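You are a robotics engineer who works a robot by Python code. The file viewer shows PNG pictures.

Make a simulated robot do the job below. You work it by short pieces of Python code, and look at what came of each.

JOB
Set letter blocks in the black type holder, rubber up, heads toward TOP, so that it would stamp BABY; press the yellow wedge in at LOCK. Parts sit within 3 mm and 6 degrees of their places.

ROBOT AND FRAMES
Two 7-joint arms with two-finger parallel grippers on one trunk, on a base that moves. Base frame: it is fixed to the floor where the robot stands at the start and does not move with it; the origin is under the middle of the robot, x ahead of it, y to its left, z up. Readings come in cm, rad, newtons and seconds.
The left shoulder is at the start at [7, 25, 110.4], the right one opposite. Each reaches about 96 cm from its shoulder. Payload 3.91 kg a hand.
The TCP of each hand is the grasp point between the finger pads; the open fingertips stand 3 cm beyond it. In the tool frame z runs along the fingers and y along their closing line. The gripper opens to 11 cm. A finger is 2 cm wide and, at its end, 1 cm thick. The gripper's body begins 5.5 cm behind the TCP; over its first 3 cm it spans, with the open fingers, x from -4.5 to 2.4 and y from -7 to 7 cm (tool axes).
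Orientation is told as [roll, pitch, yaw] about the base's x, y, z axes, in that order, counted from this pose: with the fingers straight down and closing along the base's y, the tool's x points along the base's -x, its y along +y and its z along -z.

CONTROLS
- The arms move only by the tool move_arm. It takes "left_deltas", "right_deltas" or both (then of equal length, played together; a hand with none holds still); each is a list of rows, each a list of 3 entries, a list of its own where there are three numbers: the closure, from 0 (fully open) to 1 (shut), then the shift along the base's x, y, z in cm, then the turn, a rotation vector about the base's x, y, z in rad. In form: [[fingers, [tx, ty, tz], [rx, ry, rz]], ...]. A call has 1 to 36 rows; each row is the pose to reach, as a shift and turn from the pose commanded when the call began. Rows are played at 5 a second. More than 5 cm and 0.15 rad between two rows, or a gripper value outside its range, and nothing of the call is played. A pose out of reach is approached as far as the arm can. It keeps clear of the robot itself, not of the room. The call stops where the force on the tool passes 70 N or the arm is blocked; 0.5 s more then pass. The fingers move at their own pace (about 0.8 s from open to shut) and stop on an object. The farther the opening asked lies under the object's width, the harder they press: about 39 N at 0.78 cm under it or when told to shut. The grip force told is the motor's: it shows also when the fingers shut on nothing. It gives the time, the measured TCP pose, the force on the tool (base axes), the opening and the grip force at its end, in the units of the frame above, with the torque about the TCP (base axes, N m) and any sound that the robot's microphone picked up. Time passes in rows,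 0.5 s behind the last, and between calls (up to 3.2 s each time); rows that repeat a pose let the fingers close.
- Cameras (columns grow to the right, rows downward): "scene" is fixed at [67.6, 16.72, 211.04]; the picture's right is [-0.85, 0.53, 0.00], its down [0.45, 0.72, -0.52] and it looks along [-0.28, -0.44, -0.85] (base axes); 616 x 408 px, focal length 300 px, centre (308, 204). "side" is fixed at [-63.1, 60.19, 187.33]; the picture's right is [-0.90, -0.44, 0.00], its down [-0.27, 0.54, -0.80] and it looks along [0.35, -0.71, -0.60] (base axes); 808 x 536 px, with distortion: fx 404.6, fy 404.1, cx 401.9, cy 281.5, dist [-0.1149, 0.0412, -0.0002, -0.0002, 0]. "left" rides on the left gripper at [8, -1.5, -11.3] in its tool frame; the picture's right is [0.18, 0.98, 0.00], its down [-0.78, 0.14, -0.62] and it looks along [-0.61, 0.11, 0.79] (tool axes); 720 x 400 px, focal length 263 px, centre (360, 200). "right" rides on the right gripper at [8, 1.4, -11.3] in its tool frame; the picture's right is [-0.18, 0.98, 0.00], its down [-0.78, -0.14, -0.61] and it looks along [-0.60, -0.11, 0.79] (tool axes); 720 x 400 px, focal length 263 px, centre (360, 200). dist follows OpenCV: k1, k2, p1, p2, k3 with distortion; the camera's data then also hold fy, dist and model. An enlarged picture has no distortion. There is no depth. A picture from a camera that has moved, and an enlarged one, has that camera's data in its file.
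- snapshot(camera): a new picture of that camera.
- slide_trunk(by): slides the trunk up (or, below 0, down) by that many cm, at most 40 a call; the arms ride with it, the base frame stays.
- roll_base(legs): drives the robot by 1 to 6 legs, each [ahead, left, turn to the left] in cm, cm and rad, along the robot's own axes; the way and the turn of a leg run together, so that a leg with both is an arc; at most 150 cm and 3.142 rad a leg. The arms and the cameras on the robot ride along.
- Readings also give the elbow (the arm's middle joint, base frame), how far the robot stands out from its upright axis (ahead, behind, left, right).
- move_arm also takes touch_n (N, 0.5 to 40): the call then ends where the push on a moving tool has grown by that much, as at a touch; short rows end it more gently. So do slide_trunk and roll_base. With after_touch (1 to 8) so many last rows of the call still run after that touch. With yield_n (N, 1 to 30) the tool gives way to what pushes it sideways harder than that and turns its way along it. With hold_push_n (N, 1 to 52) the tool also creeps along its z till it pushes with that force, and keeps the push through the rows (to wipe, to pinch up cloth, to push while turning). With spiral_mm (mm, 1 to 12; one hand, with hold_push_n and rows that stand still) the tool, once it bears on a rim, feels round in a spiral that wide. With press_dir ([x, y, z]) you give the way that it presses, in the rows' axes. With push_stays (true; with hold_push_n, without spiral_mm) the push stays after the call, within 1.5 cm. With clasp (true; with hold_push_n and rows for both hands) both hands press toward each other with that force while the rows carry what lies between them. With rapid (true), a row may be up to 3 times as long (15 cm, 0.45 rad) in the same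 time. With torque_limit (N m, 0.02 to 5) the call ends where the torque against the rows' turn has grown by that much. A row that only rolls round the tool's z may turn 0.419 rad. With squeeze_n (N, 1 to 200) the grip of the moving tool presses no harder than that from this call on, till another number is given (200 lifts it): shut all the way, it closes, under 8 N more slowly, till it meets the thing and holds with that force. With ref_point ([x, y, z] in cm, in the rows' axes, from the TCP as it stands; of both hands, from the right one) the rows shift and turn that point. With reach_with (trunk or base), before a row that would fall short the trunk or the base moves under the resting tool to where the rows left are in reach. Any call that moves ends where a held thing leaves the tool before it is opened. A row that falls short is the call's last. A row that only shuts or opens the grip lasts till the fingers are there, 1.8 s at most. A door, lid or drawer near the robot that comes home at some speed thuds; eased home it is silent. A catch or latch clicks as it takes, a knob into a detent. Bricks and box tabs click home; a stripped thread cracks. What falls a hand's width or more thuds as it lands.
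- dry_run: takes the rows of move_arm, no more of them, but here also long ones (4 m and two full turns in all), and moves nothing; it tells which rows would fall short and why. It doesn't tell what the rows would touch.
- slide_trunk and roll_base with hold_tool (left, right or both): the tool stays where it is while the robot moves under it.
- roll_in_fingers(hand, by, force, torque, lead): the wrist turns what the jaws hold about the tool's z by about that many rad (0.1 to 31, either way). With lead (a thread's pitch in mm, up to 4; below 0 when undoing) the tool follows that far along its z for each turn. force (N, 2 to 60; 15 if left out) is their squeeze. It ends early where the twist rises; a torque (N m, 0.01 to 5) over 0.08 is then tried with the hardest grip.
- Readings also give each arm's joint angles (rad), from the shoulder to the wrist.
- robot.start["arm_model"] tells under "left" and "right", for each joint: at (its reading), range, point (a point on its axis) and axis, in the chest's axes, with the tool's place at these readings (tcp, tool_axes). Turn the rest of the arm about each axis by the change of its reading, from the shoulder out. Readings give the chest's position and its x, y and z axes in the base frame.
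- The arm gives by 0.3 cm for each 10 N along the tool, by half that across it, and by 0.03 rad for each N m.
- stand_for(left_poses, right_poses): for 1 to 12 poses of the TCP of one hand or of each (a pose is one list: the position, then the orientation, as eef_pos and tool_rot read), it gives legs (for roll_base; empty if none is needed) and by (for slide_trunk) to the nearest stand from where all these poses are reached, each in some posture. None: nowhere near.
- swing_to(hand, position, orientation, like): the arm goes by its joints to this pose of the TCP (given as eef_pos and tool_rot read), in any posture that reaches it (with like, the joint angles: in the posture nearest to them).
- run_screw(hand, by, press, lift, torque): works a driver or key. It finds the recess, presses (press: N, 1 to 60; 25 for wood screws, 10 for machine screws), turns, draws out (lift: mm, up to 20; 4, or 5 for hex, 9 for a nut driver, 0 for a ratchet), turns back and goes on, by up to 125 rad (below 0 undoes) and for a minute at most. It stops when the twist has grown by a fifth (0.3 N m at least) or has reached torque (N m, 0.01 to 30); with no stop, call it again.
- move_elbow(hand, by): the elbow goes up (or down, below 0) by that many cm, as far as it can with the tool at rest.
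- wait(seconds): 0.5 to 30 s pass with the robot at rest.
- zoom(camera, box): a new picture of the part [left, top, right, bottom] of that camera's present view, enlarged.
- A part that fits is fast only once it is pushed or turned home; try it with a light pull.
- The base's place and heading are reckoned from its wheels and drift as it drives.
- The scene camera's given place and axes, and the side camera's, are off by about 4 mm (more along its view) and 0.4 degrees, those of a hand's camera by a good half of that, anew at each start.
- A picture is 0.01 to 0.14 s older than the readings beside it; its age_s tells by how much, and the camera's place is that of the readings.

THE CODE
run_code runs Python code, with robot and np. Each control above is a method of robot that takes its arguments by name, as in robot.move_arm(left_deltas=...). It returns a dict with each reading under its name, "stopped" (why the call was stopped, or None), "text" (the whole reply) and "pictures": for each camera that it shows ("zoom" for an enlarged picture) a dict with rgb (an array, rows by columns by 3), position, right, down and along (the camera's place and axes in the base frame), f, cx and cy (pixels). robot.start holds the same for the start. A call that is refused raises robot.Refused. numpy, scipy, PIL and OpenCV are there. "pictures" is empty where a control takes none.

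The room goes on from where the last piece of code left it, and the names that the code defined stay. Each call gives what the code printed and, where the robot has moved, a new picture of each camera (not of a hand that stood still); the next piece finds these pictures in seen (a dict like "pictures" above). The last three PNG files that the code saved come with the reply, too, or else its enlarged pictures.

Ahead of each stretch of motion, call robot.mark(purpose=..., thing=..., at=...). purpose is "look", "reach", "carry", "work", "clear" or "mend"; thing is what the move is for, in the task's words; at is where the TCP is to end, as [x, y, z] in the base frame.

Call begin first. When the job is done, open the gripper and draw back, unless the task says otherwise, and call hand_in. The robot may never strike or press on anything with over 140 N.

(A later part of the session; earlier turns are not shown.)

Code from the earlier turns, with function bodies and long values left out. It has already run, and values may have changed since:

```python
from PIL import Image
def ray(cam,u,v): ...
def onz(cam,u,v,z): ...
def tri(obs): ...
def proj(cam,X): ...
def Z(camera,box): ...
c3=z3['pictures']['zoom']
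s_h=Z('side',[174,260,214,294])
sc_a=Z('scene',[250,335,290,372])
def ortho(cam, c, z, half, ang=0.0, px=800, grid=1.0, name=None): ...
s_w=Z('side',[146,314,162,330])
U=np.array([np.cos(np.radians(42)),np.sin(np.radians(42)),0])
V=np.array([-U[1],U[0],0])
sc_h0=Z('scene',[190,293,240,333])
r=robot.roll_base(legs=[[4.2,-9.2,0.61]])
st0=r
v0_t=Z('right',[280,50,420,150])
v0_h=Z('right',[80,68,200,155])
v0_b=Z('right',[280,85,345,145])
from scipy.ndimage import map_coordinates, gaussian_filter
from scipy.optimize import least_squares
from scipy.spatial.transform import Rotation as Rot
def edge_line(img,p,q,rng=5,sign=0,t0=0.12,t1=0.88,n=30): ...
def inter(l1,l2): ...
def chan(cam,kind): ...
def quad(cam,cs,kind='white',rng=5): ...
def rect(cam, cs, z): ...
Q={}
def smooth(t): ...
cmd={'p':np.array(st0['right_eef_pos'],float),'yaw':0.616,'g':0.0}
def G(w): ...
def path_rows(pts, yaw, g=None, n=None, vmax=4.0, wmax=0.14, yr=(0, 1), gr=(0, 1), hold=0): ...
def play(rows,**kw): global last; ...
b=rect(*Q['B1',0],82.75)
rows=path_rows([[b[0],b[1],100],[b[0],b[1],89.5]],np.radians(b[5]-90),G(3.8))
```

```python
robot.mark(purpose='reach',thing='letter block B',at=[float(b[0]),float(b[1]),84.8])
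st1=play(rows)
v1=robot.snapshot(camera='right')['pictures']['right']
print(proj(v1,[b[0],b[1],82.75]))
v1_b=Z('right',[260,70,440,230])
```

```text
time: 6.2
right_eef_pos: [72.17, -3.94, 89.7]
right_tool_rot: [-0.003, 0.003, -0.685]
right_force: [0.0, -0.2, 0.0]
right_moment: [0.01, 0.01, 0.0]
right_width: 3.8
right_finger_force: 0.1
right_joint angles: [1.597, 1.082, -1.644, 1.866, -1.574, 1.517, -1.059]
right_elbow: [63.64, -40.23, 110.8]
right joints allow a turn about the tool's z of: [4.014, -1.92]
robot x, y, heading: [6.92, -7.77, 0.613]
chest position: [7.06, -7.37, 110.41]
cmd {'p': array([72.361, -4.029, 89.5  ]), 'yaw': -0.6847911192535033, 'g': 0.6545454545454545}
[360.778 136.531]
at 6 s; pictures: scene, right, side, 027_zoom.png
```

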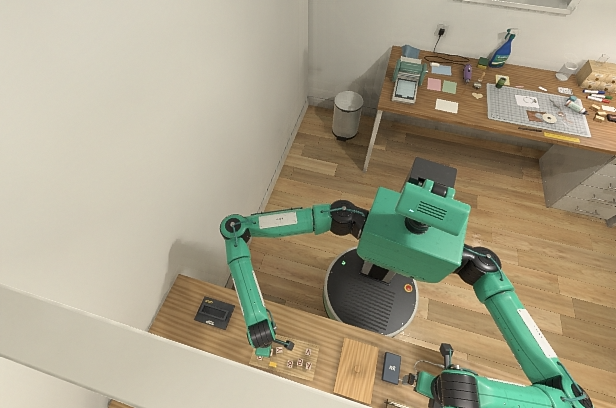

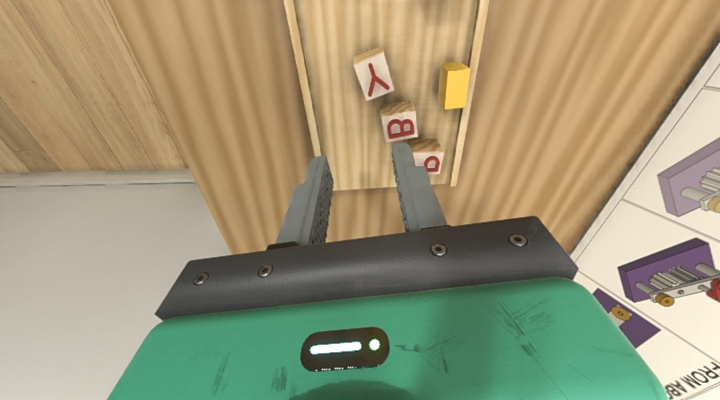

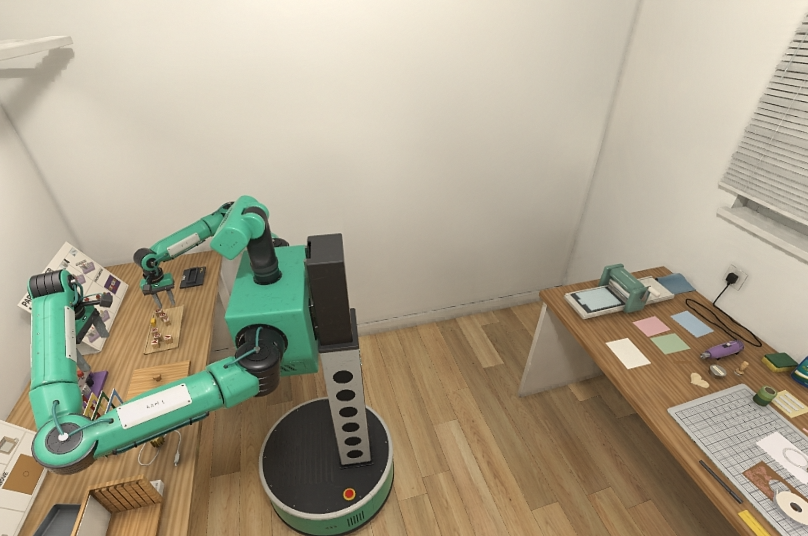

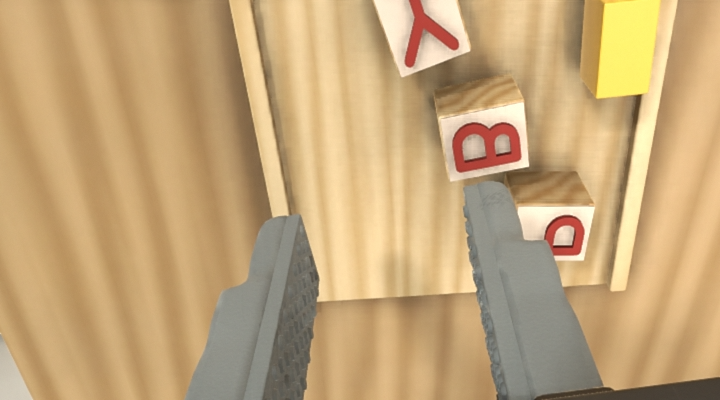

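```python
v1_c=Z('right',[340,40,480,180])
sc1=Z('scene',[240,320,330,390])
sd1=Z('side',[140,303,185,356])
Q['B1',1]=(v1_b,quad(v1_b,[(438,120),(449,182),(529,166),(524,101)]))
print(rect(*Q['B1',1],82.75))
for n,p in [('Y',(375,79)),('W',(455,89)),('P',(429,162))]: print(n,onz(v1,*p,82.75))
```

```text
[74.048 -1.668 82.75   1.949  2.401 52.503 52.698]
Y [70.48  -0.435 82.75 ]
W [74.896  2.54  82.75 ]
P [77.821 -2.157 82.75 ]
at 6 s; pictures: 029_zoom.png, 030_zoom.png, 031_zoom.png
```

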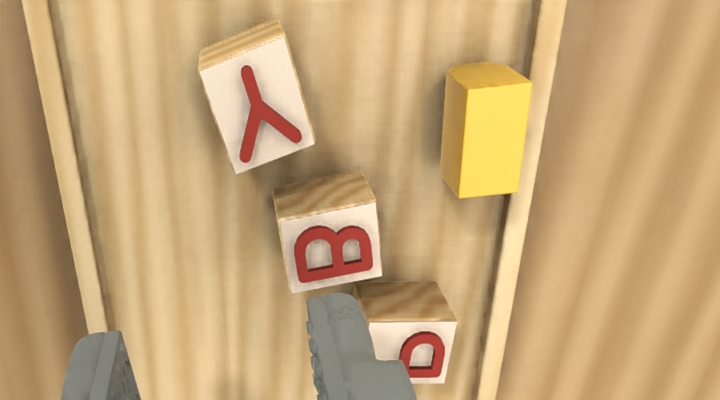

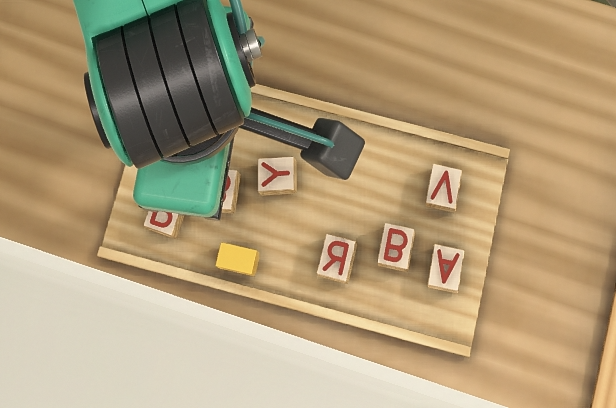

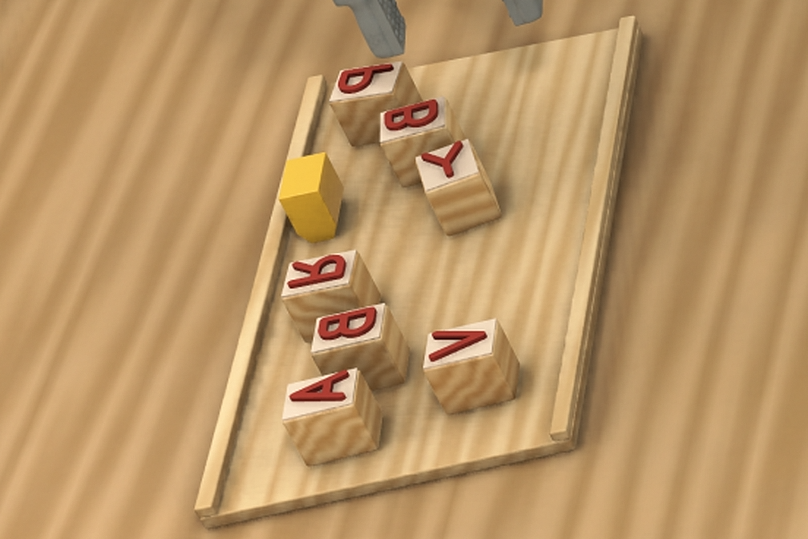

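```python
R0=np.diag([-1.,1,-1])
def toolT(st): return np.array(st['right_eef_pos'],float),Rot.from_euler('xyz',st['right_tool_rot']).as_matrix()@R0
def intool(cam,st):
    p,R=toolT(st);c=dict(cam)
    c['position']=R.T@(cam['position']-p)
    for k in('right','down','along'): c[k]=R.T@cam[k]
    return c
for c,s in((v0_b,st0),(v1_b,st1)):
    t=intool(c,s);print([np.round(t[k],4).tolist() for k in('position','right','down','along')])
t=intool(v1_b,st1)
print('tips',onz(t,301,215,3.0),onz(t,465,186,3.0),onz(t,265,222,3.0),onz(t,505,182,3.0))
Q['Y',1]=(v1_c,quad(v1_c,[(199,71),(285,35),(315,144),(236,173)]))
Q['B1',1]=(v1_c,quad(v1_c,[(277,221),(291,293),(382,276),(376,202)]))
Q['W',1]=(v1_c,quad(v1_c,[(467,90),(531,84),(518,192),(460,198)],'yellow'))
for k in [('Y',1),('B1',1),('W',1)]: print(k,Q[k][1].round(1).tolist(),rect(*Q[k],82.75))
b=rect(*Q['B1',1],82.75);a=np.radians(b[5]);h=np.array([np.cos(a),np.sin(a),0]);l=np.array([-h[1],h[0],0])
for k in [('Y',1),('P',0),('W',1)]:
    P=np.array([onz(Q[k][0],*c,82.75) for c in Q[k][1]])-b[:3]
    print(k,np.c_[P@h,P@l].round(2).tolist())
# block height
for top,bot in [((277,221),(273,191)),((376,202),(362,173))]:
    T=onz(v1_c,*top,82.75);p,d=ray(v1_c,*bot);s=((T-p)[:2]@d[:2])/(d[:2]@d[:2]);print('bottom',p+s*d,T)
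v1_f=Z('right',[300,130,430,200])
sd1f=Z('side',[140,275,185,315])
p,R=toolT(st1)
print(proj(sd1f,[p+R@np.array([x,y,3]) for y in(-1.9,1.9) for x in(-1,1)]))
```

```text
[[8.1373, 1.4314, -11.4437], [-0.1785, 0.9839, -0.0015], [-0.7755, -0.1416, -0.6152], [-0.6055, -0.1087, 0.7885]]
[[7.8967, 1.4194, -11.2207], [-0.1765, 0.9843, -0.0028], [-0.7762, -0.141, -0.6146], [-0.6053, -0.1063, 0.7889]]
tips [ 0.672 -1.901  3.   ] [0.728 2.086 3.   ] [ 0.642 -2.813  3.   ] [0.663 3.019 3.   ]
('Y', 1) [[198.8, 71.8], [284.4, 36.6], [315.1, 144.1], [235.8, 174.7]] [ 70.427  -0.419  82.75    1.955   2.354 -28.593 -28.801]
('B1', 1) [[277.2, 221.8], [290.4, 293.8], [382.2, 276.2], [376.1, 202.9]] [74.049 -1.665 82.75   1.953  2.403 52.122 52.989]
('W', 1) [[467.4, 89.2], [532.9, 81.0], [517.9, 192.5], [458.2, 198.5]] [ 75.037   2.581  82.75    1.417   2.448 -43.087 -43.108]
('Y', 1) [[-2.4, 4.64], [-0.46, 4.94], [-0.09, 2.62], [-2.01, 2.3]]
('P', 0) [[0.53, -4.1], [0.92, -2.21], [3.21, -2.65], [2.83, -4.56]]
('W', 1) [[3.36, 3.11], [4.78, 2.99], [4.55, 0.54], [3.14, 0.68]]
bottom [72.52  -1.992 80.554] [72.502 -2.016 82.75 ]
bottom [74.    -0.116 80.515] [74.    -0.115 82.75 ]
[[540.84  358.361]
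 [539.979 397.856]
 [399.724 392.97 ]
 [397.516 433.116]]
at 6 s; pictures: 032_zoom.png, 033_zoom.png
```

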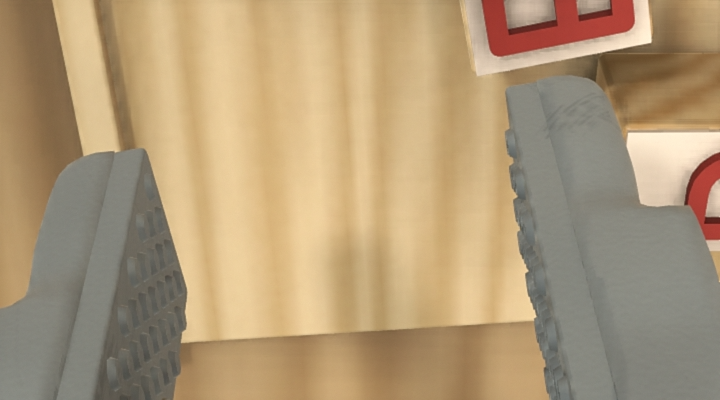

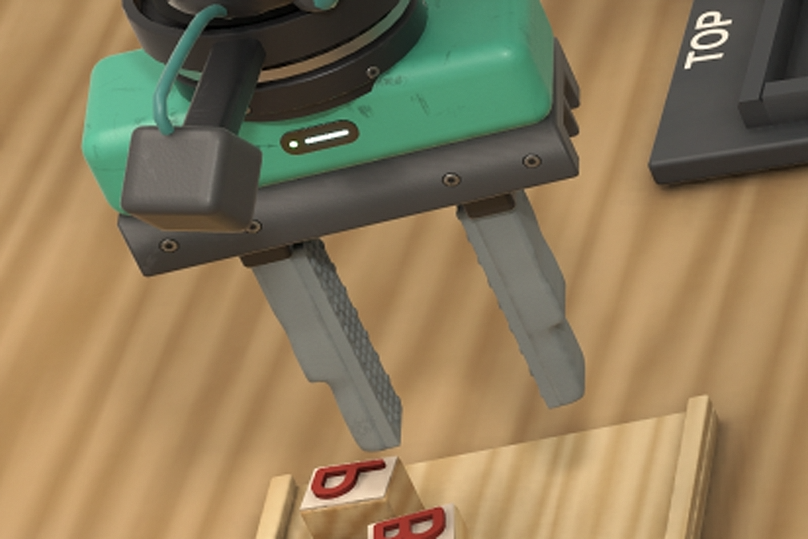

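```python
def drop(cam,top,bot,z):
    T=onz(cam,*top,z);p,d=ray(cam,*bot);s=((T-p)[:2]@d[:2])/(d[:2]@d[:2]);return T,p+s*d
print(drop(s_h,(283,351),(294,381),81.65),drop(s_h,(423,330),(436,358),81.65),drop(s_h,(357,152),(371,180),81.65))
print(drop(v0_h,(514,238),(531,229),81.65),drop(v0_h,(437,130),(454,122),81.65))
CP=np.array([8,1.4,-11.3])
M=np.array([[-0.1778,0.9841,0],[-0.7760,-0.1402,-0.6149],[-0.6051,-0.1093,0.7886]]).T
u_,s_,vt=np.linalg.svd(M);CR=u_@vt
def campose(cam):
    Rc=np.array([cam['right'],cam['down'],cam['along']]).T;R=Rc@CR.T
    return cam['position']-R@CP,R
def show(cam):
    p,R=campose(cam);e=Rot.from_matrix(R@R0).as_euler('xyz');print('tcp by camera',p.round(3),e.round(4).tolist());return p,e
for c in (robot.start['pictures']['right'],v0_b,v1_b,v1_f): show(c)
print(cmd)
```

```text
(array([ 84.017, -21.487,  81.65 ]), array([ 84.036, -21.452,  80.506])) (array([ 81.039, -24.142,  81.65 ]), array([ 81.016, -24.182,  80.544])) (array([ 90.681, -29.941,  81.65 ]), array([ 90.642, -30.006,  80.513]))
(array([ 84.454, -21.791,  81.65 ]), array([ 84.491, -21.742,  80.607])) (array([ 81.402, -24.322,  81.65 ]), array([ 81.41 , -24.313,  80.679]))
tcp by camera [ 52.756 -23.928 113.639] [0.0011, -0.0014, -0.0001]
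tcp by camera [ 63.519   3.107 113.685] [0.0014, 0.0014, 0.6153]
tcp by camera [72.291 -3.959 89.616] [-0.0002, 0.0029, -0.6837]
tcp by camera [72.291 -3.959 89.616] [-0.0002, 0.0029, -0.6837]
{'p': array([72.361, -4.029, 89.5  ]), 'yaw': -0.6847911192535033, 'g': 0.6545454545454545}
at 6 s; pictures: none, as the robot has not moved
```

```python
cmd['p']=np.array([72.26,-4.0,89.62])
def Rz(a): return Rot.from_euler('z',a).as_matrix()
def at_pose(cam,p=None,yaw=None):
    p=cmd['p'] if p is None else p; yaw=cmd['yaw'] if yaw is None else yaw
    R=Rz(yaw)@R0;c=dict(cam);c['position']=np.array(p)+R@CP;A=R@CR
    c['right'],c['down'],c['along']=A[:,0],A[:,1],A[:,2];c['tcp']=np.array(p);c['yaw']=yaw
    return c
def tcam(cam):
    c=dict(cam);c['position']=CP.copy();c['right'],c['down'],c['along']=CR[:,0],CR[:,1],CR[:,2];return c
p0=cmd['p']-np.array([8.711,-7.179,-24.04])
for n in('Y','W'):
    for i in range(4):
        print(n,tri([(at_pose(Q[n,0][0],p0,0.616),*Q[n,0][1][i]),(at_pose(Q[n,1][0]),*Q[n,1][1][i])]),tri([(Q[n,0][0],*Q[n,0][1][i]),(Q[n,1][0],*Q[n,1][1][i])]))
for n in('B1','Y','W'): print(n,rect(at_pose(Q[n,1][0]),Q[n,1][1],82.8))
```

```text
Y (array([68.754, -0.538, 84.011]), [0.025107122935918533, 0.025107122935902816]) (array([68.84 , -0.597, 83.412]), [0.011619376642791827, 0.011619376642782692])
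Y (array([69.611,  1.076, 84.168]), [0.03849359734680816, 0.03849359734680303]) (array([69.756,  1.055, 83.421]), [0.014350425055895814, 0.014350425055915952])
Y (array([71.448,  0.039, 84.482]), [0.007841777267612742, 0.007841777267608404]) (array([71.708, -0.025, 83.567]), [0.0037718941831350154, 0.0037718941831351503])
Y (array([70.689, -1.595, 84.108]), [0.010670527672535117, 0.010670527672553934]) (array([70.846, -1.69 , 83.435]), [0.0023252572344241666, 0.002325257234404683])
W (array([72.022,  2.689, 87.128]), [0.02265298802344333, 0.022652988023440596]) (array([72.949,  2.824, 84.68 ]), [0.008673200830807038, 0.008673200830812432])
W (array([69.239,  2.717, 95.44 ]), [0.0529389732072875, 0.052938973207283205]) (array([72.299,  3.418, 88.282]), [0.020623583682441743, 0.02062358368243567])
W (array([75.712,  2.252, 84.32 ]), [0.11932895295414106, 0.11932895295413025]) (array([76.172,  2.279, 83.32 ]), [0.05008734930308118, 0.05008734930305206])
W (array([74.535,  1.293, 84.884]), [0.08714336259795974, 0.08714336259797688]) (array([75.088,  1.277, 83.603]), [0.03744739587971617, 0.03744739587973767])
B1 [74.019 -1.711 82.8    1.95   2.397 52.054 52.938]
Y [ 70.405  -0.462  82.8     1.949   2.348 -28.66  -28.861]
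W [ 75.007   2.523  82.8     1.414   2.444 -43.095 -43.179]
at 6 s; pictures: none, as the robot has not moved
```

```python
R=Rz(cmd['yaw'])@R0
tips=np.array([cmd['p']+R@np.array([0.7,y,3]) for y in(-1.97,1.97)])
offs=[]
for T,px in zip(tips,[(549,408),(400,447)]):
    p,d=ray(sd1f,*px);o=(T-p)-d*((T-p)@d);offs.append(o);print(o)
so=np.mean(offs,0)
def sidec(c):
    c=dict(c);c['position']=c['position']+so;return c
cs=quad(s_w,[(641,245),(564,266),(549,217),(626,191)])
print(cs)
for i in range(4): print(tri([(sidec(s_w),*cs[i]),(at_pose(Q['Y',1][0]),*Q['Y',1][1][i])]))
for i,c in enumerate([(408,266),(349,280),(359,222),(417,209)]): print(tri([(sidec(s_w),*c),(at_pose(Q['W',1][0]),*Q['W',1][1][i])]))
```

```text
[ 0.243 -0.163  0.426]
[ 0.245 -0.237  0.474]
[[641.143 238.228]
 [562.91  265.919]
 [548.723 218.068]
 [625.122 190.121]]
(array([68.863, -0.696, 83.141]), [0.0009800317312063773, 0.0009800317312289324])
(array([69.795,  0.978, 83.146]), [0.001706261318651473, 0.0017062613186396563])
(array([71.806, -0.134, 83.138]), [0.006327222633391527, 0.006327222633396245])
(array([70.889, -1.801, 83.164]), [0.0025569846568624936, 0.0025569846568660693])
(array([73.502,  2.823, 83.157]), [0.0015615010396382181, 0.0015615010396692658])
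(array([74.468,  3.856, 83.118]), [0.010497089297808215, 0.01049708929781512])
(array([76.225,  2.221, 83.149]), [0.029244862519994443, 0.029244862520011156])
(array([75.238,  1.212, 83.194]), [0.016221961961325783, 0.016221961961326622])
at 6 s; pictures: none, as the robot has not moved
```

```python
ZT=83.15
b=rect(at_pose(Q['B1',1][0]),Q['B1',1][1],ZT);print(b)
for n in('Y','W'): Q[n,1]=(at_pose(Q[n,1][0]),Q[n,1][1]);print(n,rect(*Q[n,1],ZT))
yaw=np.radians(52.5-90)
tgt=b[:3]-Rz(yaw)@R0@np.array([0,0.09,0]);tgt[2]=ZT+2.2
robot.mark(purpose='reach',thing='letter block B',at=tgt.tolist())
rows=path_rows([[tgt[0],tgt[1],89.2],[tgt[0],tgt[1],87.0]],yaw,G(3.15),n=5)
play(rows)
v2=Z('right',[310,110,410,210]);show(v2);v2=at_pose(v2)
print(proj(v2,b[:3]))
```

```text
[73.883 -1.636 83.15   1.913  2.35  52.054 52.938]
Y [ 70.338  -0.412  83.15    1.911   2.303 -28.66  -28.861]
W [ 74.851   2.516  83.15    1.386   2.396 -43.095 -43.179]
time: 7.5
right_eef_pos: [73.73, -1.64, 87.06]
right_tool_rot: [-0.001, 0.004, -0.651]
right_force: [-0.6, -0.5, 0.4]
right_moment: [-0.01, -0.03, 0.01]
right_width: 3.1
right_finger_force: 0.1
right_joint angles: [1.553, 1.014, -1.653, 1.782, -1.6, 1.475, -1.107]
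right_elbow: [64.49, -37.79, 109.63]
right joints allow a turn about the tool's z of: [4.014, -1.745]
robot x, y, heading: [6.92, -7.77, 0.613]
chest position: [7.07, -7.37, 110.41]
cmd {'p': array([73.828, -1.708, 87.   ]), 'yaw': -0.6544984694978736, 'g': 0.7136363636363636}
tcp by camera [73.894 -1.685 87.208] [0.0002, 0.0015, -0.654]
[368.277 178.051]
at 8 s; pictures: scene, right, side, 035_zoom.png
```

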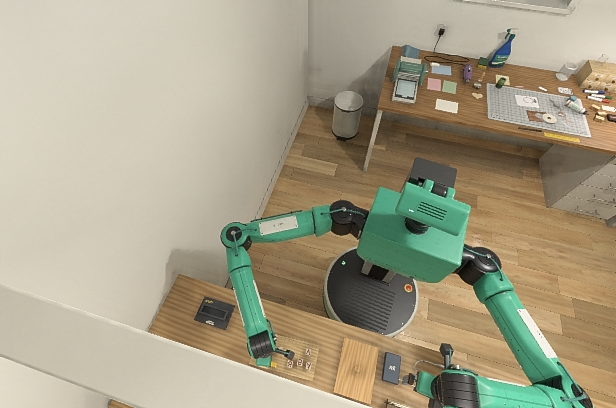

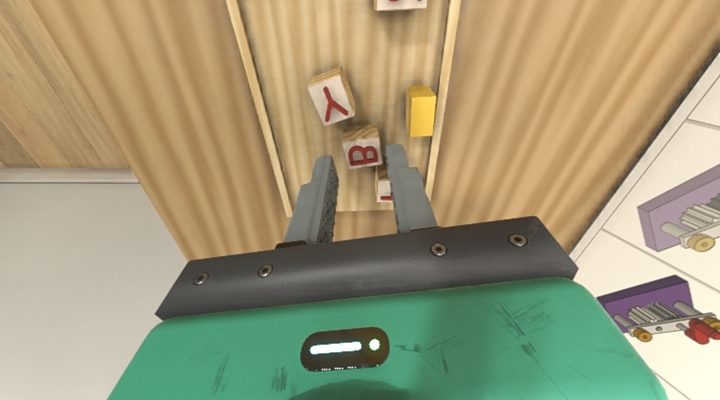

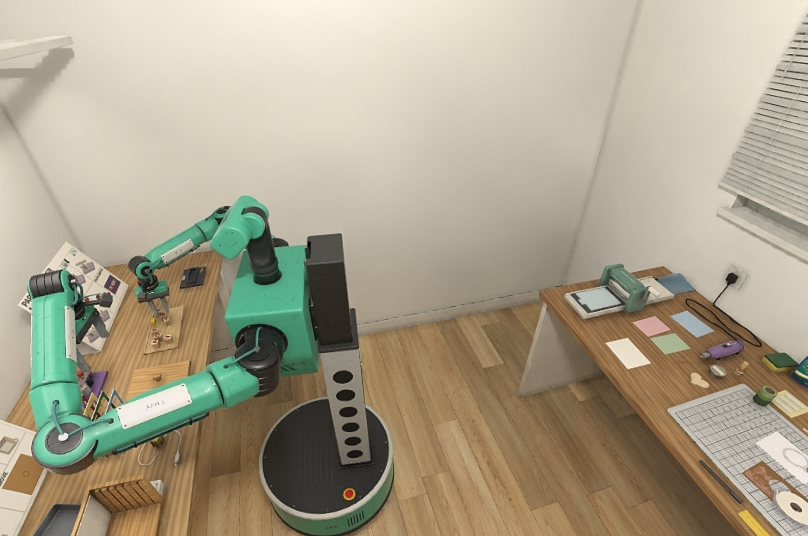

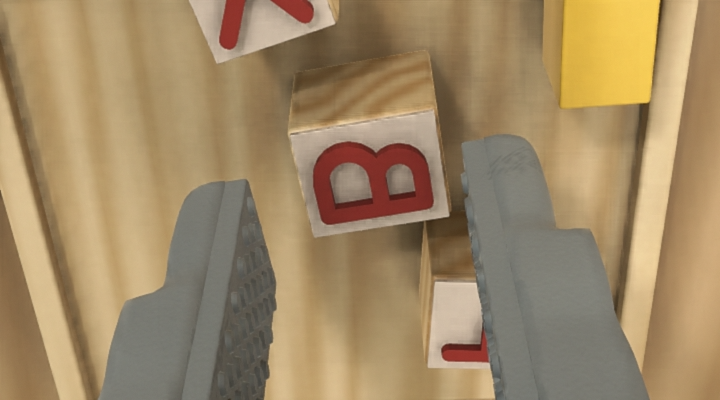

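```python
cs=quad(v2,[(290,137),(314,237),(448,217),(434,112)]);b2=rect(v2,cs,ZT);print(b2)
tgt=b2[:3]-Rz(yaw)@R0@np.array([0,0.09,0]);tgt[2]=ZT+2.2
rows=path_rows([tgt],yaw,n=3,hold=1)
rows+= [[1.0,rows[-1][1],rows[-1][2]]]
play(rows,squeeze_n=25)
v3=Z('right',[310,110,410,210]);show(v3);v3=at_pose(v3)
sd3=Z('side',[146,305,176,330])
```

```text
[73.906 -1.593 83.15   1.892  2.29  52.476 52.815]
time: 9.5
right_eef_pos: [73.74, -1.61, 85.33]
right_tool_rot: [-0.001, 0.0, -0.653]
right_force: [-0.3, 0.4, 0.2]
right_mean force: [0.18, -0.02, -0.04]
right_moment: [0.01, 0.01, 0.0]
right_width: 2.3
right_finger_force: 22.7
right_joint angles: [1.525, 1.007, -1.662, 1.775, -1.625, 1.449, -1.101]
right_elbow: [64.44, -37.55, 109.13]
right joints allow a turn about the tool's z of: [4.014, -1.745]
robot x, y, heading: [6.92, -7.77, 0.613]
chest position: [7.06, -7.35, 110.41]
cmd {'p': array([73.851, -1.665, 85.35 ]), 'yaw': -0.6544984694978736, 'g': 1.0}
tcp by camera [73.7   -1.62  85.389] [-0.0009, -0.0034, -0.6543]
at 9 s; pictures: scene, right, side, 038_zoom.png, 039_zoom.png
```

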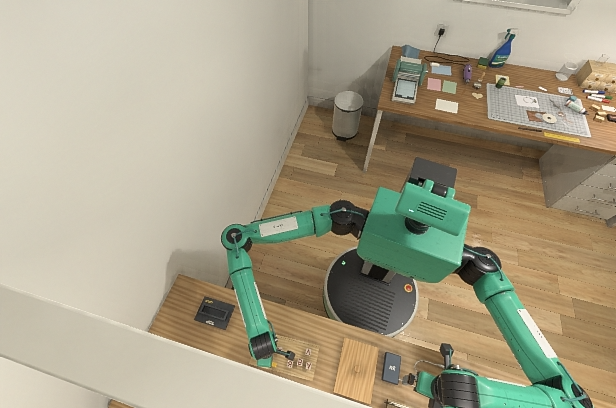

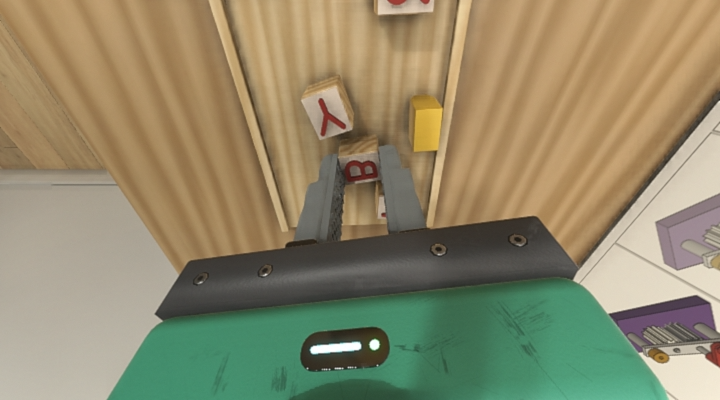

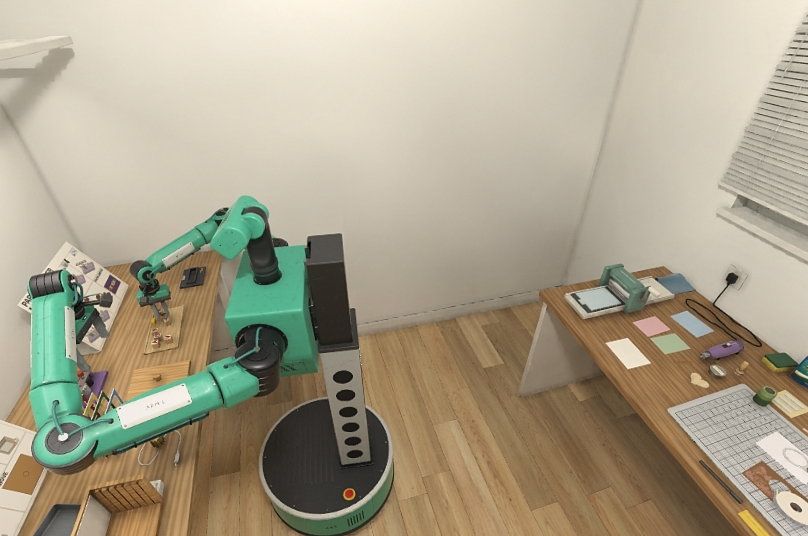

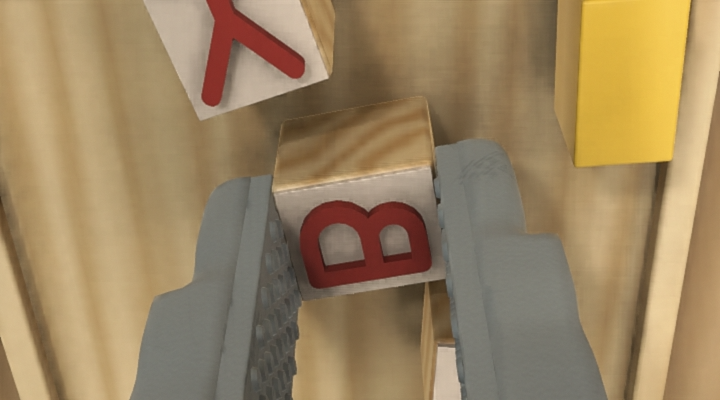

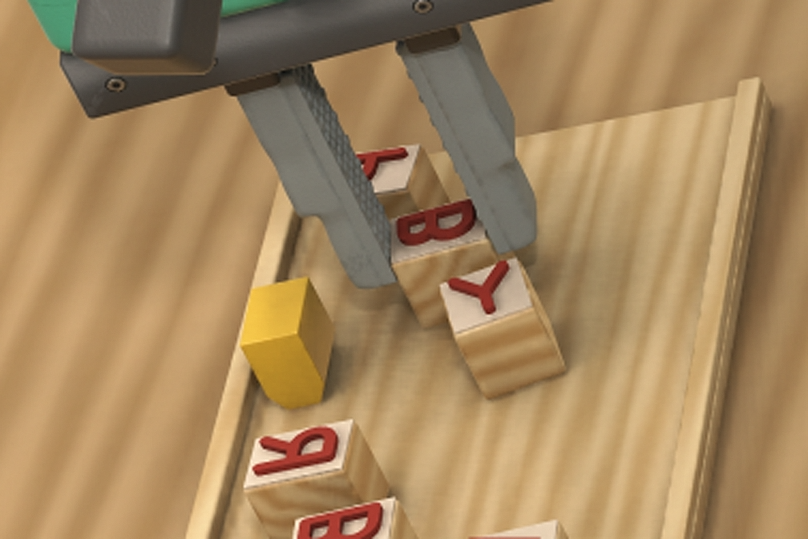

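```python
cs=quad(sc_a,[(446,131),(447,192),(381,196),(379,135)])
offs=[]
for i in range(4):
    T=onz(Q['Y',1][0],*Q['Y',1][1][i],ZT);p,d=ray(sc_a,*cs[i]);offs.append((T-p)-d*((T-p)@d))
print(np.array(offs));co=np.mean(offs,0)
def scenec(c):
    c=dict(c);c['position']=c['position']+co;return c
H=[]
for a,b_,c in [((182,105),(471,121),(166,228)),((449,183),(423,330),(437,130)),((411,283),(283,351),(514,238)),((140,201),(338,139),(259,328))]:
    t=tri([(scenec(sc_h0),*a),(sidec(s_h),*b_),(at_pose(v0_h,p0,0.616),*c)]);print(t);H.append(t[0])
H=np.array(H);HC=H.mean(0);ax=(H[0]+H[3]-H[1]-H[2]);HA=np.arctan2(ax[1],ax[0]);print(HC,np.degrees(HA))
def HP(s,t=0,z=None): # s along slot toward LOCK, t toward TOP
    p=HC+s*np.array([np.cos(HA),np.sin(HA),0])+t*np.array([-np.sin(HA),np.cos(HA),0])
    if z is not None:p[2]=z
    return p
tgt=HP(-1.4,-0.09,88.6)
robot.mark(purpose='carry',thing='letter block B',at=HP(-1.4,-0.09,85.35).tolist())
c=cmd['p']
rows=path_rows([[c[0],c[1],93],[c[0],c[1],94],[tgt[0],tgt[1],94],tgt],HA,vmax=3.5)
print(len(rows));play(rows)
v4=Z('right',[270,60,450,240]);show(v4);v4=at_pose(v4)
sd4=Z('side',[174,260,214,294])
```

```text
[[ 0.058 -0.703  0.092]
 [ 0.093 -0.731  0.087]
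 [ 0.024 -0.693  0.088]
 [ 0.044 -0.671  0.095]]
(array([ 89.176, -33.021,  82.034]), [0.06440607014934478, 0.048054624135424745, 0.11088320194190399])
(array([ 81.14 , -24.19 ,  82.201]), [0.17303063170342708, 0.06182644410171487, 0.23428258258935716])
(array([ 83.988, -21.481,  82.36 ]), [0.11276397107670762, 0.06191944970895994, 0.16390401107766442])
(array([ 92.024, -30.258,  82.186]), [0.0940929724434685, 0.08560907381909759, 0.17683045190422594])
[ 86.582 -27.238  82.195] -47.6108659679036
15
time: 13.0
right_eef_pos: [85.31, -26.1, 88.48]
right_tool_rot: [-0.003, 0.0, -0.834]
right_force: [0.3, 0.0, -0.2]
right_moment: [0.0, -0.04, -0.02]
right_width: 2.3
right_finger_force: 22.8
right_joint angles: [1.569, 1.388, -1.634, 1.539, -1.569, 1.504, -1.539]
right_elbow: [57.25, -50.51, 110.34]
right joints allow a turn about the tool's z of: [4.538, -1.396]
robot x, y, heading: [6.92, -7.77, 0.613]
chest position: [7.09, -7.46, 110.26]
cmd {'p': array([ 85.572, -26.264,  88.6  ]), 'yaw': -0.8309663708656347, 'g': 1.0}
tcp by camera [ 85.175 -26.203  88.576] [-0.0036, 0.0011, -0.8361]
at 13 s; pictures: scene, right, side, 042_zoom.png, 043_zoom.png
```

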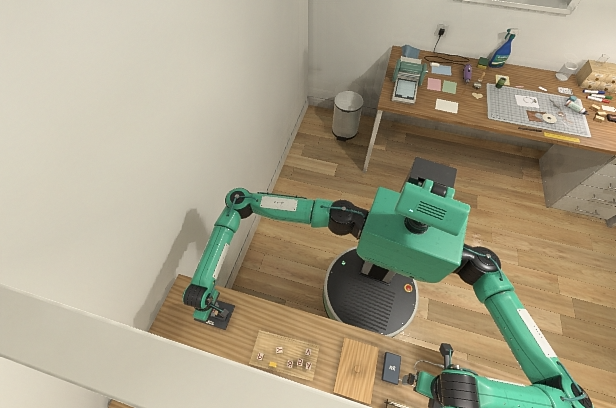

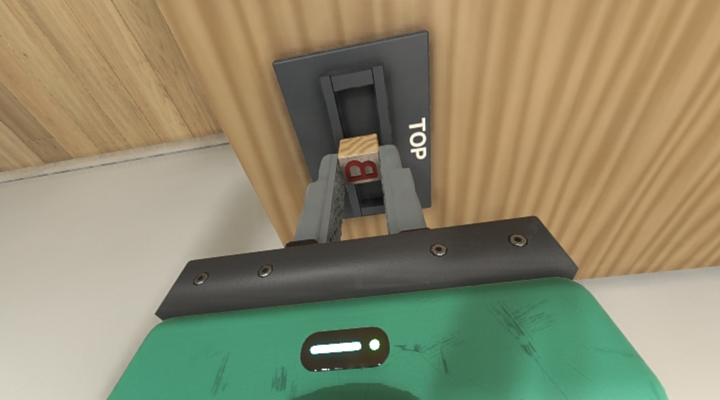

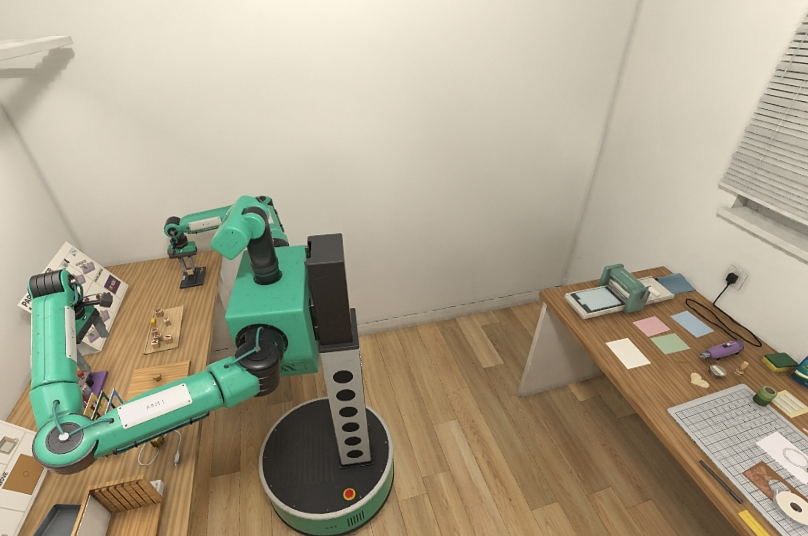

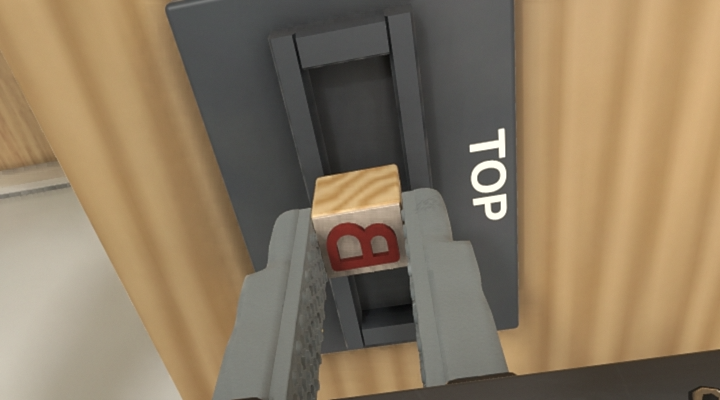

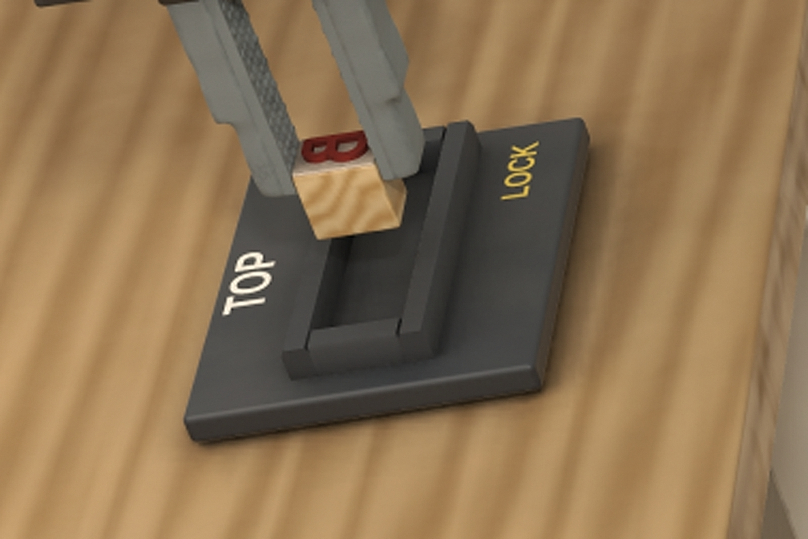

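```python
def bright(cam,name,lo=20,hi=130,sc=1):
    a=np.clip((cam['rgb'].astype(float)-lo)/(hi-lo),0,1)*255
    im=Image.fromarray(a.astype(np.uint8))
    if sc!=1: im=im.resize((im.width*sc,im.height*sc),Image.BICUBIC)
    im.save(name)
v4a=Z('right',[315,60,395,130]);show(v4a);v4a=at_pose(v4a)
v4b=at_pose(Z('right',[330,155,410,225]))
v4c=at_pose(Z('right',[320,125,400,195]))
sd4=Z('side',[174,260,214,294])
bright(v4a,'a.png');bright(v4b,'b.png');bright(v4c,'c.png',0,255)
```

```text
tcp by camera [ 85.175 -26.203  88.576] [-0.0036, 0.0011, -0.8361]
at 13 s; pictures: a.png, b.png, c.png
```

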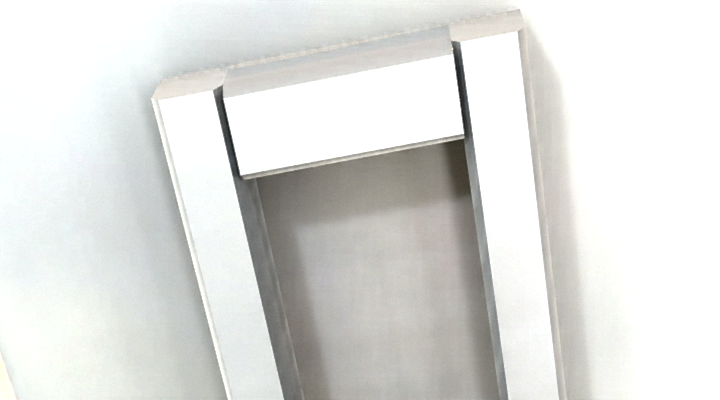

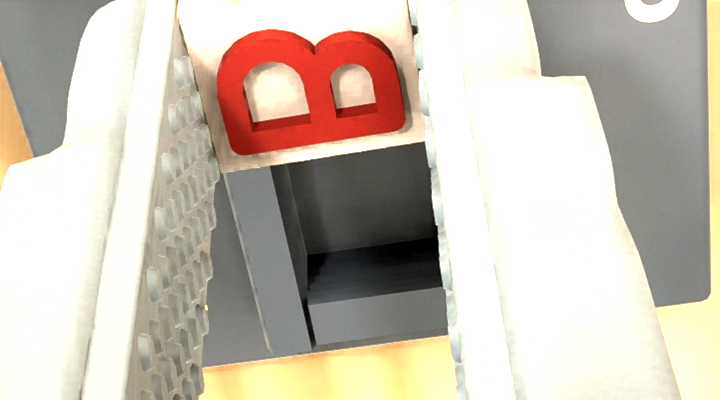

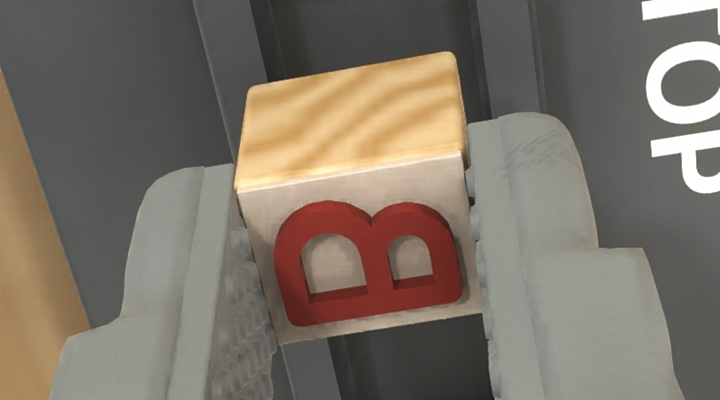

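```python
t=tcam(v4c)
for z in (2.1,2.2,2.3,2.4):
    a,b_=onz(t,238,194,z),onz(t,463,153,z);print(z,a,b_,np.linalg.norm(a-b_),onz(t,380,330,z),onz(t,247,87,z+2.2),onz(t,457,51,z+2.2))
offs=[]
for hp,z,sp in [((235,190),2.2,(375,166)),((466,149),2.2,(292,174)),((247,87),4.4,(400,229)),((457,51),4.4,(317,240))]:
    T=onz(v4c,*hp,cmd['p'][2]-z);p,d=ray(sd4,*sp);offs.append((T-p)-d*((T-p)@d))
print(np.array(offs),so)
so4=np.mean(offs,0);s4=dict(sd4);s4['position']=sd4['position']+so4
def toH(P):
    P=np.array(P)-HC;return np.array([P@[np.cos(HA),np.sin(HA),0],P@[-np.sin(HA),np.cos(HA),0],P[2]+HC[2]])
for c,a,b_ in [(v4a,(152,98),(423,330)),(v4a,(524,30),(283,351)),(v4a,(242,180),(398,318)),(v4a,(465,139),(311,329)),(v4b,(309,304),(441,141)),(v4b,(307,255),(453,166)),(v4b,(708,299),(254,165))]:
    X,e=tri([(c,*a),(s4,*b_)]);print(toH(X),e)
def line3(c,p,q,z,rng=4,sign=0):
    a,b_,e=edge_line(chan(c,'g'),p,q,rng,sign);return toH(onz(c,*a,z)),toH(onz(c,*b_,z)),e
for zr in (82.1,82.3):
    print('foot rail inner top',line3(v4a,(232,176),(283,398),zr,sign=1))
    print('foot rail inner top far',line3(v4b,(271,168),(311,345),zr,sign=1))
    print('top rail inner top',line3(v4a,(472,140),(506,398),zr,sign=-1))
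    print('left wall inner',line3(v4a,(262,177),(462,140),zr))
    print('right wall top inner',line3(v4b,(310,304),(440,287),zr),'bottom',line3(v4b,(308,255),(435,238),zr-1.1))
```

```text
2.1 [ 0.883 -1.134  2.1  ] [0.934 1.158 2.1  ] 2.2918617479145693 [-0.999 -0.007  2.1  ] [ 1.014 -1.144  4.3  ] [1.02  1.223 4.3  ]
2.2 [ 0.83  -1.153  2.2  ] [0.882 1.156 2.2  ] 2.308965193794529 [-1.066 -0.018  2.2  ] [ 0.969 -1.161  4.4  ] [0.975 1.222 4.4  ]
2.3 [ 0.777 -1.171  2.3  ] [0.829 1.154 2.3  ] 2.3260686396744887 [-1.133 -0.028  2.3  ] [ 0.925 -1.177  4.5  ] [0.93 1.22 4.5 ]
2.4 [ 0.724 -1.19   2.4  ] [0.776 1.152 2.4  ] 2.3431720855544476 [-1.2   -0.039  2.4  ] [ 0.88  -1.193  4.6  ] [0.886 1.219 4.6  ]
[[ 0.399 -0.177  0.727]
 [ 0.361 -0.087  0.601]
 [ 0.482 -0.183  0.833]
 [ 0.467 -0.152  0.791]] [ 0.244 -0.2    0.45 ]
[-5.936 -1.887 82.594] [0.0012431470255018222, 0.0012431470254977589]
[-5.881  2.103 82.587] [0.007040862713059322, 0.007040862713064012]
[-4.963 -1.095 82.557] [0.05354725168266109, 0.05354725168265627]
[-4.954  1.378 82.626] [0.034846054458866224, 0.03484605445885186]
[ 4.819 -1.168 82.538] [0.0034754221690384804, 0.0034754221690465664]
[ 4.703 -1.214 81.56 ] [0.06638401452974765, 0.0663840145297598]
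[ 6.623  4.919 81.57 ] [0.006940277365696895, 0.006940277365688333]
foot rail inner top (array([-4.882, -1.303, 82.1  ]), array([-2.201, -1.313, 82.1  ]), 0.03698661206070453)
foot rail inner top far (array([ 2.584, -1.332, 82.1  ]), array([ 6.004, -1.34 , 82.1  ]), 0.03613669277699494)
top rail inner top (array([-4.779,  1.439, 82.1  ]), array([-1.708,  1.429, 82.1  ]), 0.07926637072974374)
left wall inner (array([-4.815, -0.977, 82.1  ]), array([-4.809,  1.312, 82.1  ]), 0.050751318165714265)
right wall top inner (array([ 5.196, -1.214, 82.1  ]), array([ 5.2  ,  0.795, 82.1  ]), 0.057666540456209836) bottom (array([ 5.076, -1.223, 81.   ]), array([ 5.087,  0.808, 81.   ]), 0.04342489586342481)
foot rail inner top (array([-4.933, -1.274, 82.3  ]), array([-2.282, -1.284, 82.3  ]), 0.03698661206070453)
foot rail inner top far (array([ 2.45 , -1.302, 82.3  ]), array([ 5.831, -1.311, 82.3  ]), 0.03613669277699494)
top rail inner top (array([-4.831,  1.438, 82.3  ]), array([-1.794,  1.428, 82.3  ]), 0.07926637072974374)
left wall inner (array([-4.866, -0.952, 82.3  ]), array([-4.861,  1.312, 82.3  ]), 0.050751318165714265)
right wall top inner (array([ 5.032, -1.186, 82.3  ]), array([ 5.036,  0.801, 82.3  ]), 0.057666540456209836) bottom (array([ 4.922, -1.196, 81.2  ]), array([ 4.934,  0.813, 81.2  ]), 0.04342489586342481)
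at 13 s; pictures: none, as the robot has not moved
```

```python
tgt=HP(-1.62,0.06,87.4)
play(path_rows([tgt],HA-0.003,n=3))
def look(s_hint=None):
    a=Z('right',[300,70,420,220]);show(a);return at_pose(a)
v5=look();v5a=at_pose(Z('right',[315,80,395,150]))
bright(v5a,'a.png',20,200)
sd5=Z('side',[174,260,214,294]);bright(sd5,'b.png',0,220);bright(v5,'c.png',0,220)
```

```text
time: 13.8
right_eef_pos: [85.32, -25.85, 87.37]
right_tool_rot: [-0.003, 0.0, -0.834]
right_force: [0.2, 0.4, -0.4]
right_moment: [0.0, 0.0, 0.03]
right_width: 2.3
right_finger_force: 23.1
right_joint angles: [1.548, 1.381, -1.641, 1.538, -1.573, 1.48, -1.536]
right_elbow: [57.05, -50.42, 110.11]
right joints allow a turn about the tool's z of: [4.538, -1.396]
robot x, y, heading: [6.92, -7.77, 0.613]
chest position: [7.11, -7.45, 110.26]
cmd {'p': array([ 85.534, -26.001,  87.4  ]), 'yaw': -0.8339663708656347, 'g': 1.0}
tcp by camera [ 85.24  -25.945  87.408] [-0.0044, 0.0009, -0.8347]
at 14 s; pictures: scene, right, side, a.png, b.png, c.png
```

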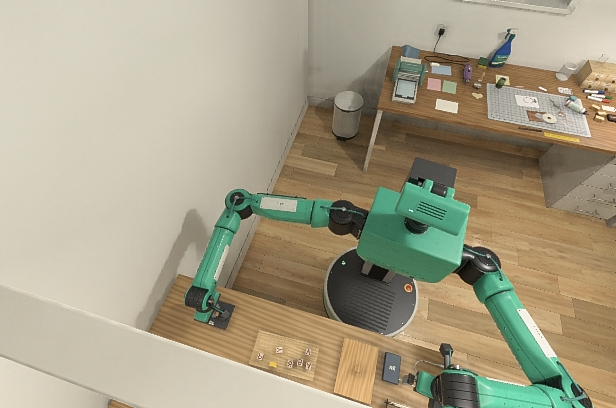

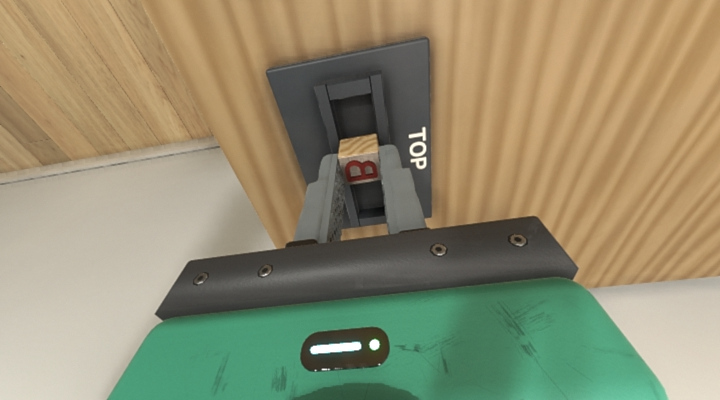

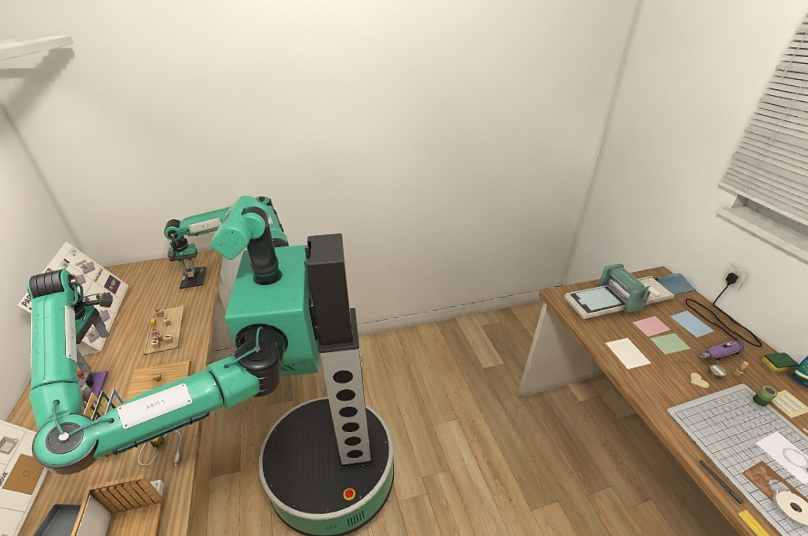

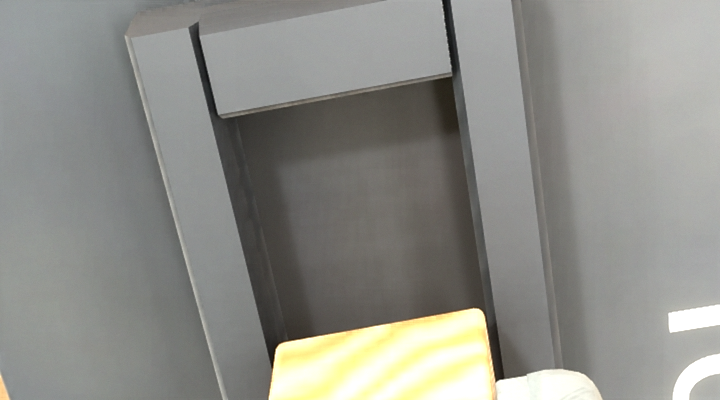

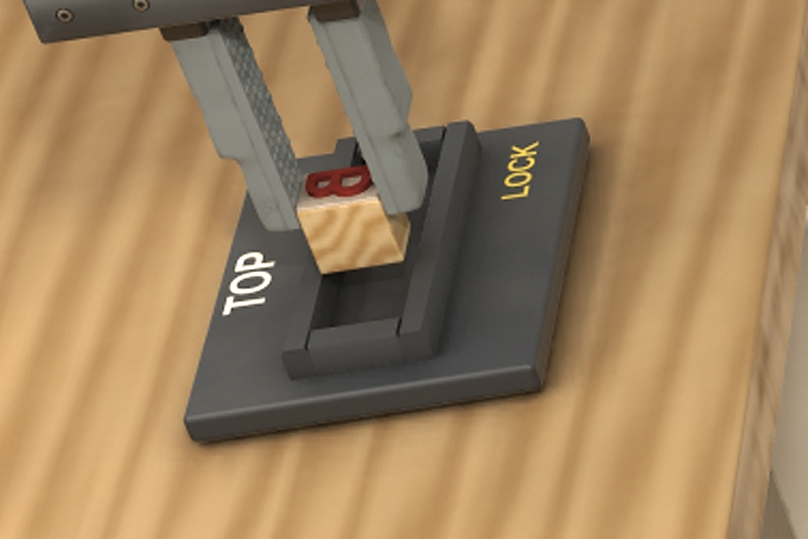

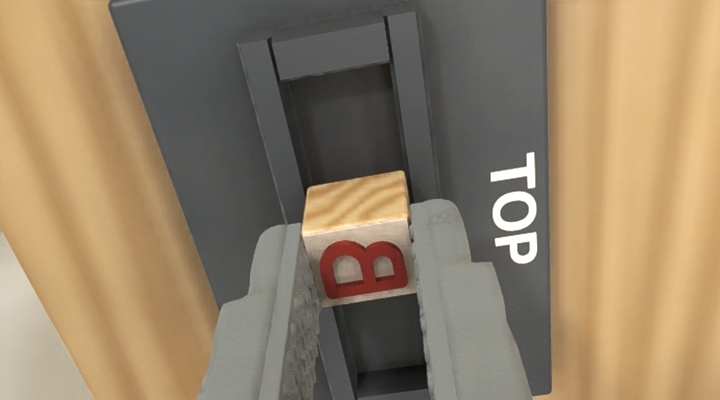

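```python
ZR=82.48
def hline(c,s0,t0,s1,t1,z,rng=6,sign=0,kind='g'):
    p,q=proj(c,HP(s0,t0,z)),proj(c,HP(s1,t1,z))
    a,b_,e=edge_line(chan(c,kind),p,q,rng,sign);return toH(onz(c,*a,z))[:2],toH(onz(c,*b_,z))[:2],round(e,2)
print('foot',hline(v5a,-4.8,-1.25,-2.2,-1.25,ZR,sign=1))
print('top',hline(v5a,-4.8,1.43,-2.2,1.43,ZR,sign=-1))
print('wall',hline(v5a,-4.91,-1,-4.91,1.2,ZR,sign=-1))
print('block bottom',line3(v5a,(277,343),(482,307),87.4-4.58))
print('block sides',toH(onz(v5a,276,343,87.4-4.58)),toH(onz(v5a,485,307,87.4-4.58)))
```

```text
foot (array([-4.798, -1.28 ]), array([-2.196, -1.296]), 0.03)
top (array([-4.802,  1.392]), array([-2.201,  1.377]), 0.06)
wall (array([-4.962, -0.997]), array([-4.951,  1.199]), 0.05)
block bottom (array([-2.515, -1.109, 82.82 ]), array([-2.53 ,  1.244, 82.82 ]), 0.059494798361169166)
block sides [-2.525 -1.12  82.82 ] [-2.525  1.277 82.82 ]
at 14 s; pictures: none, as the robot has not moved
```

```python
tgt=HP(-1.62,0.02,85.75)
r=play(path_rows([tgt],HA-0.008,n=6),touch_n=4)
v6=look();bright(v6,'c.png',0,220)
sd6=Z('side',[174,260,214,294]);bright(sd6,'b.png',0,220)
```

```text
time: 15.6
right_eef_pos: [85.46, -25.87, 85.84]
right_tool_rot: [-0.005, 0.0, -0.834]
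right_force: [-1.5, -0.3, 2.2]
right_moment: [0.0, 0.05, -0.01]
right_width: 2.3
right_finger_force: 22.5
right_joint angles: [1.524, 1.375, -1.646, 1.525, -1.574, 1.45, -1.541]
right_elbow: [57.14, -49.84, 109.86]
right joints allow a turn about the tool's z of: [4.538, -1.396]
robot x, y, heading: [6.92, -7.77, 0.613]
chest position: [7.07, -7.46, 110.26]
stopped in row 6 (right hand): the force on the tool changed by as much as was asked; the commanded pose now lies on the row's line, as far along as the tool got
cmd {'p': array([ 85.46, -25.87,  85.84]), 'yaw': -0.834, 'g': 1.0}
tcp by camera [ 85.368 -25.927  86.09 ] [-0.0049, 0.0034, -0.8345]
at 16 s; pictures: scene, right, side, c.png, b.png
```

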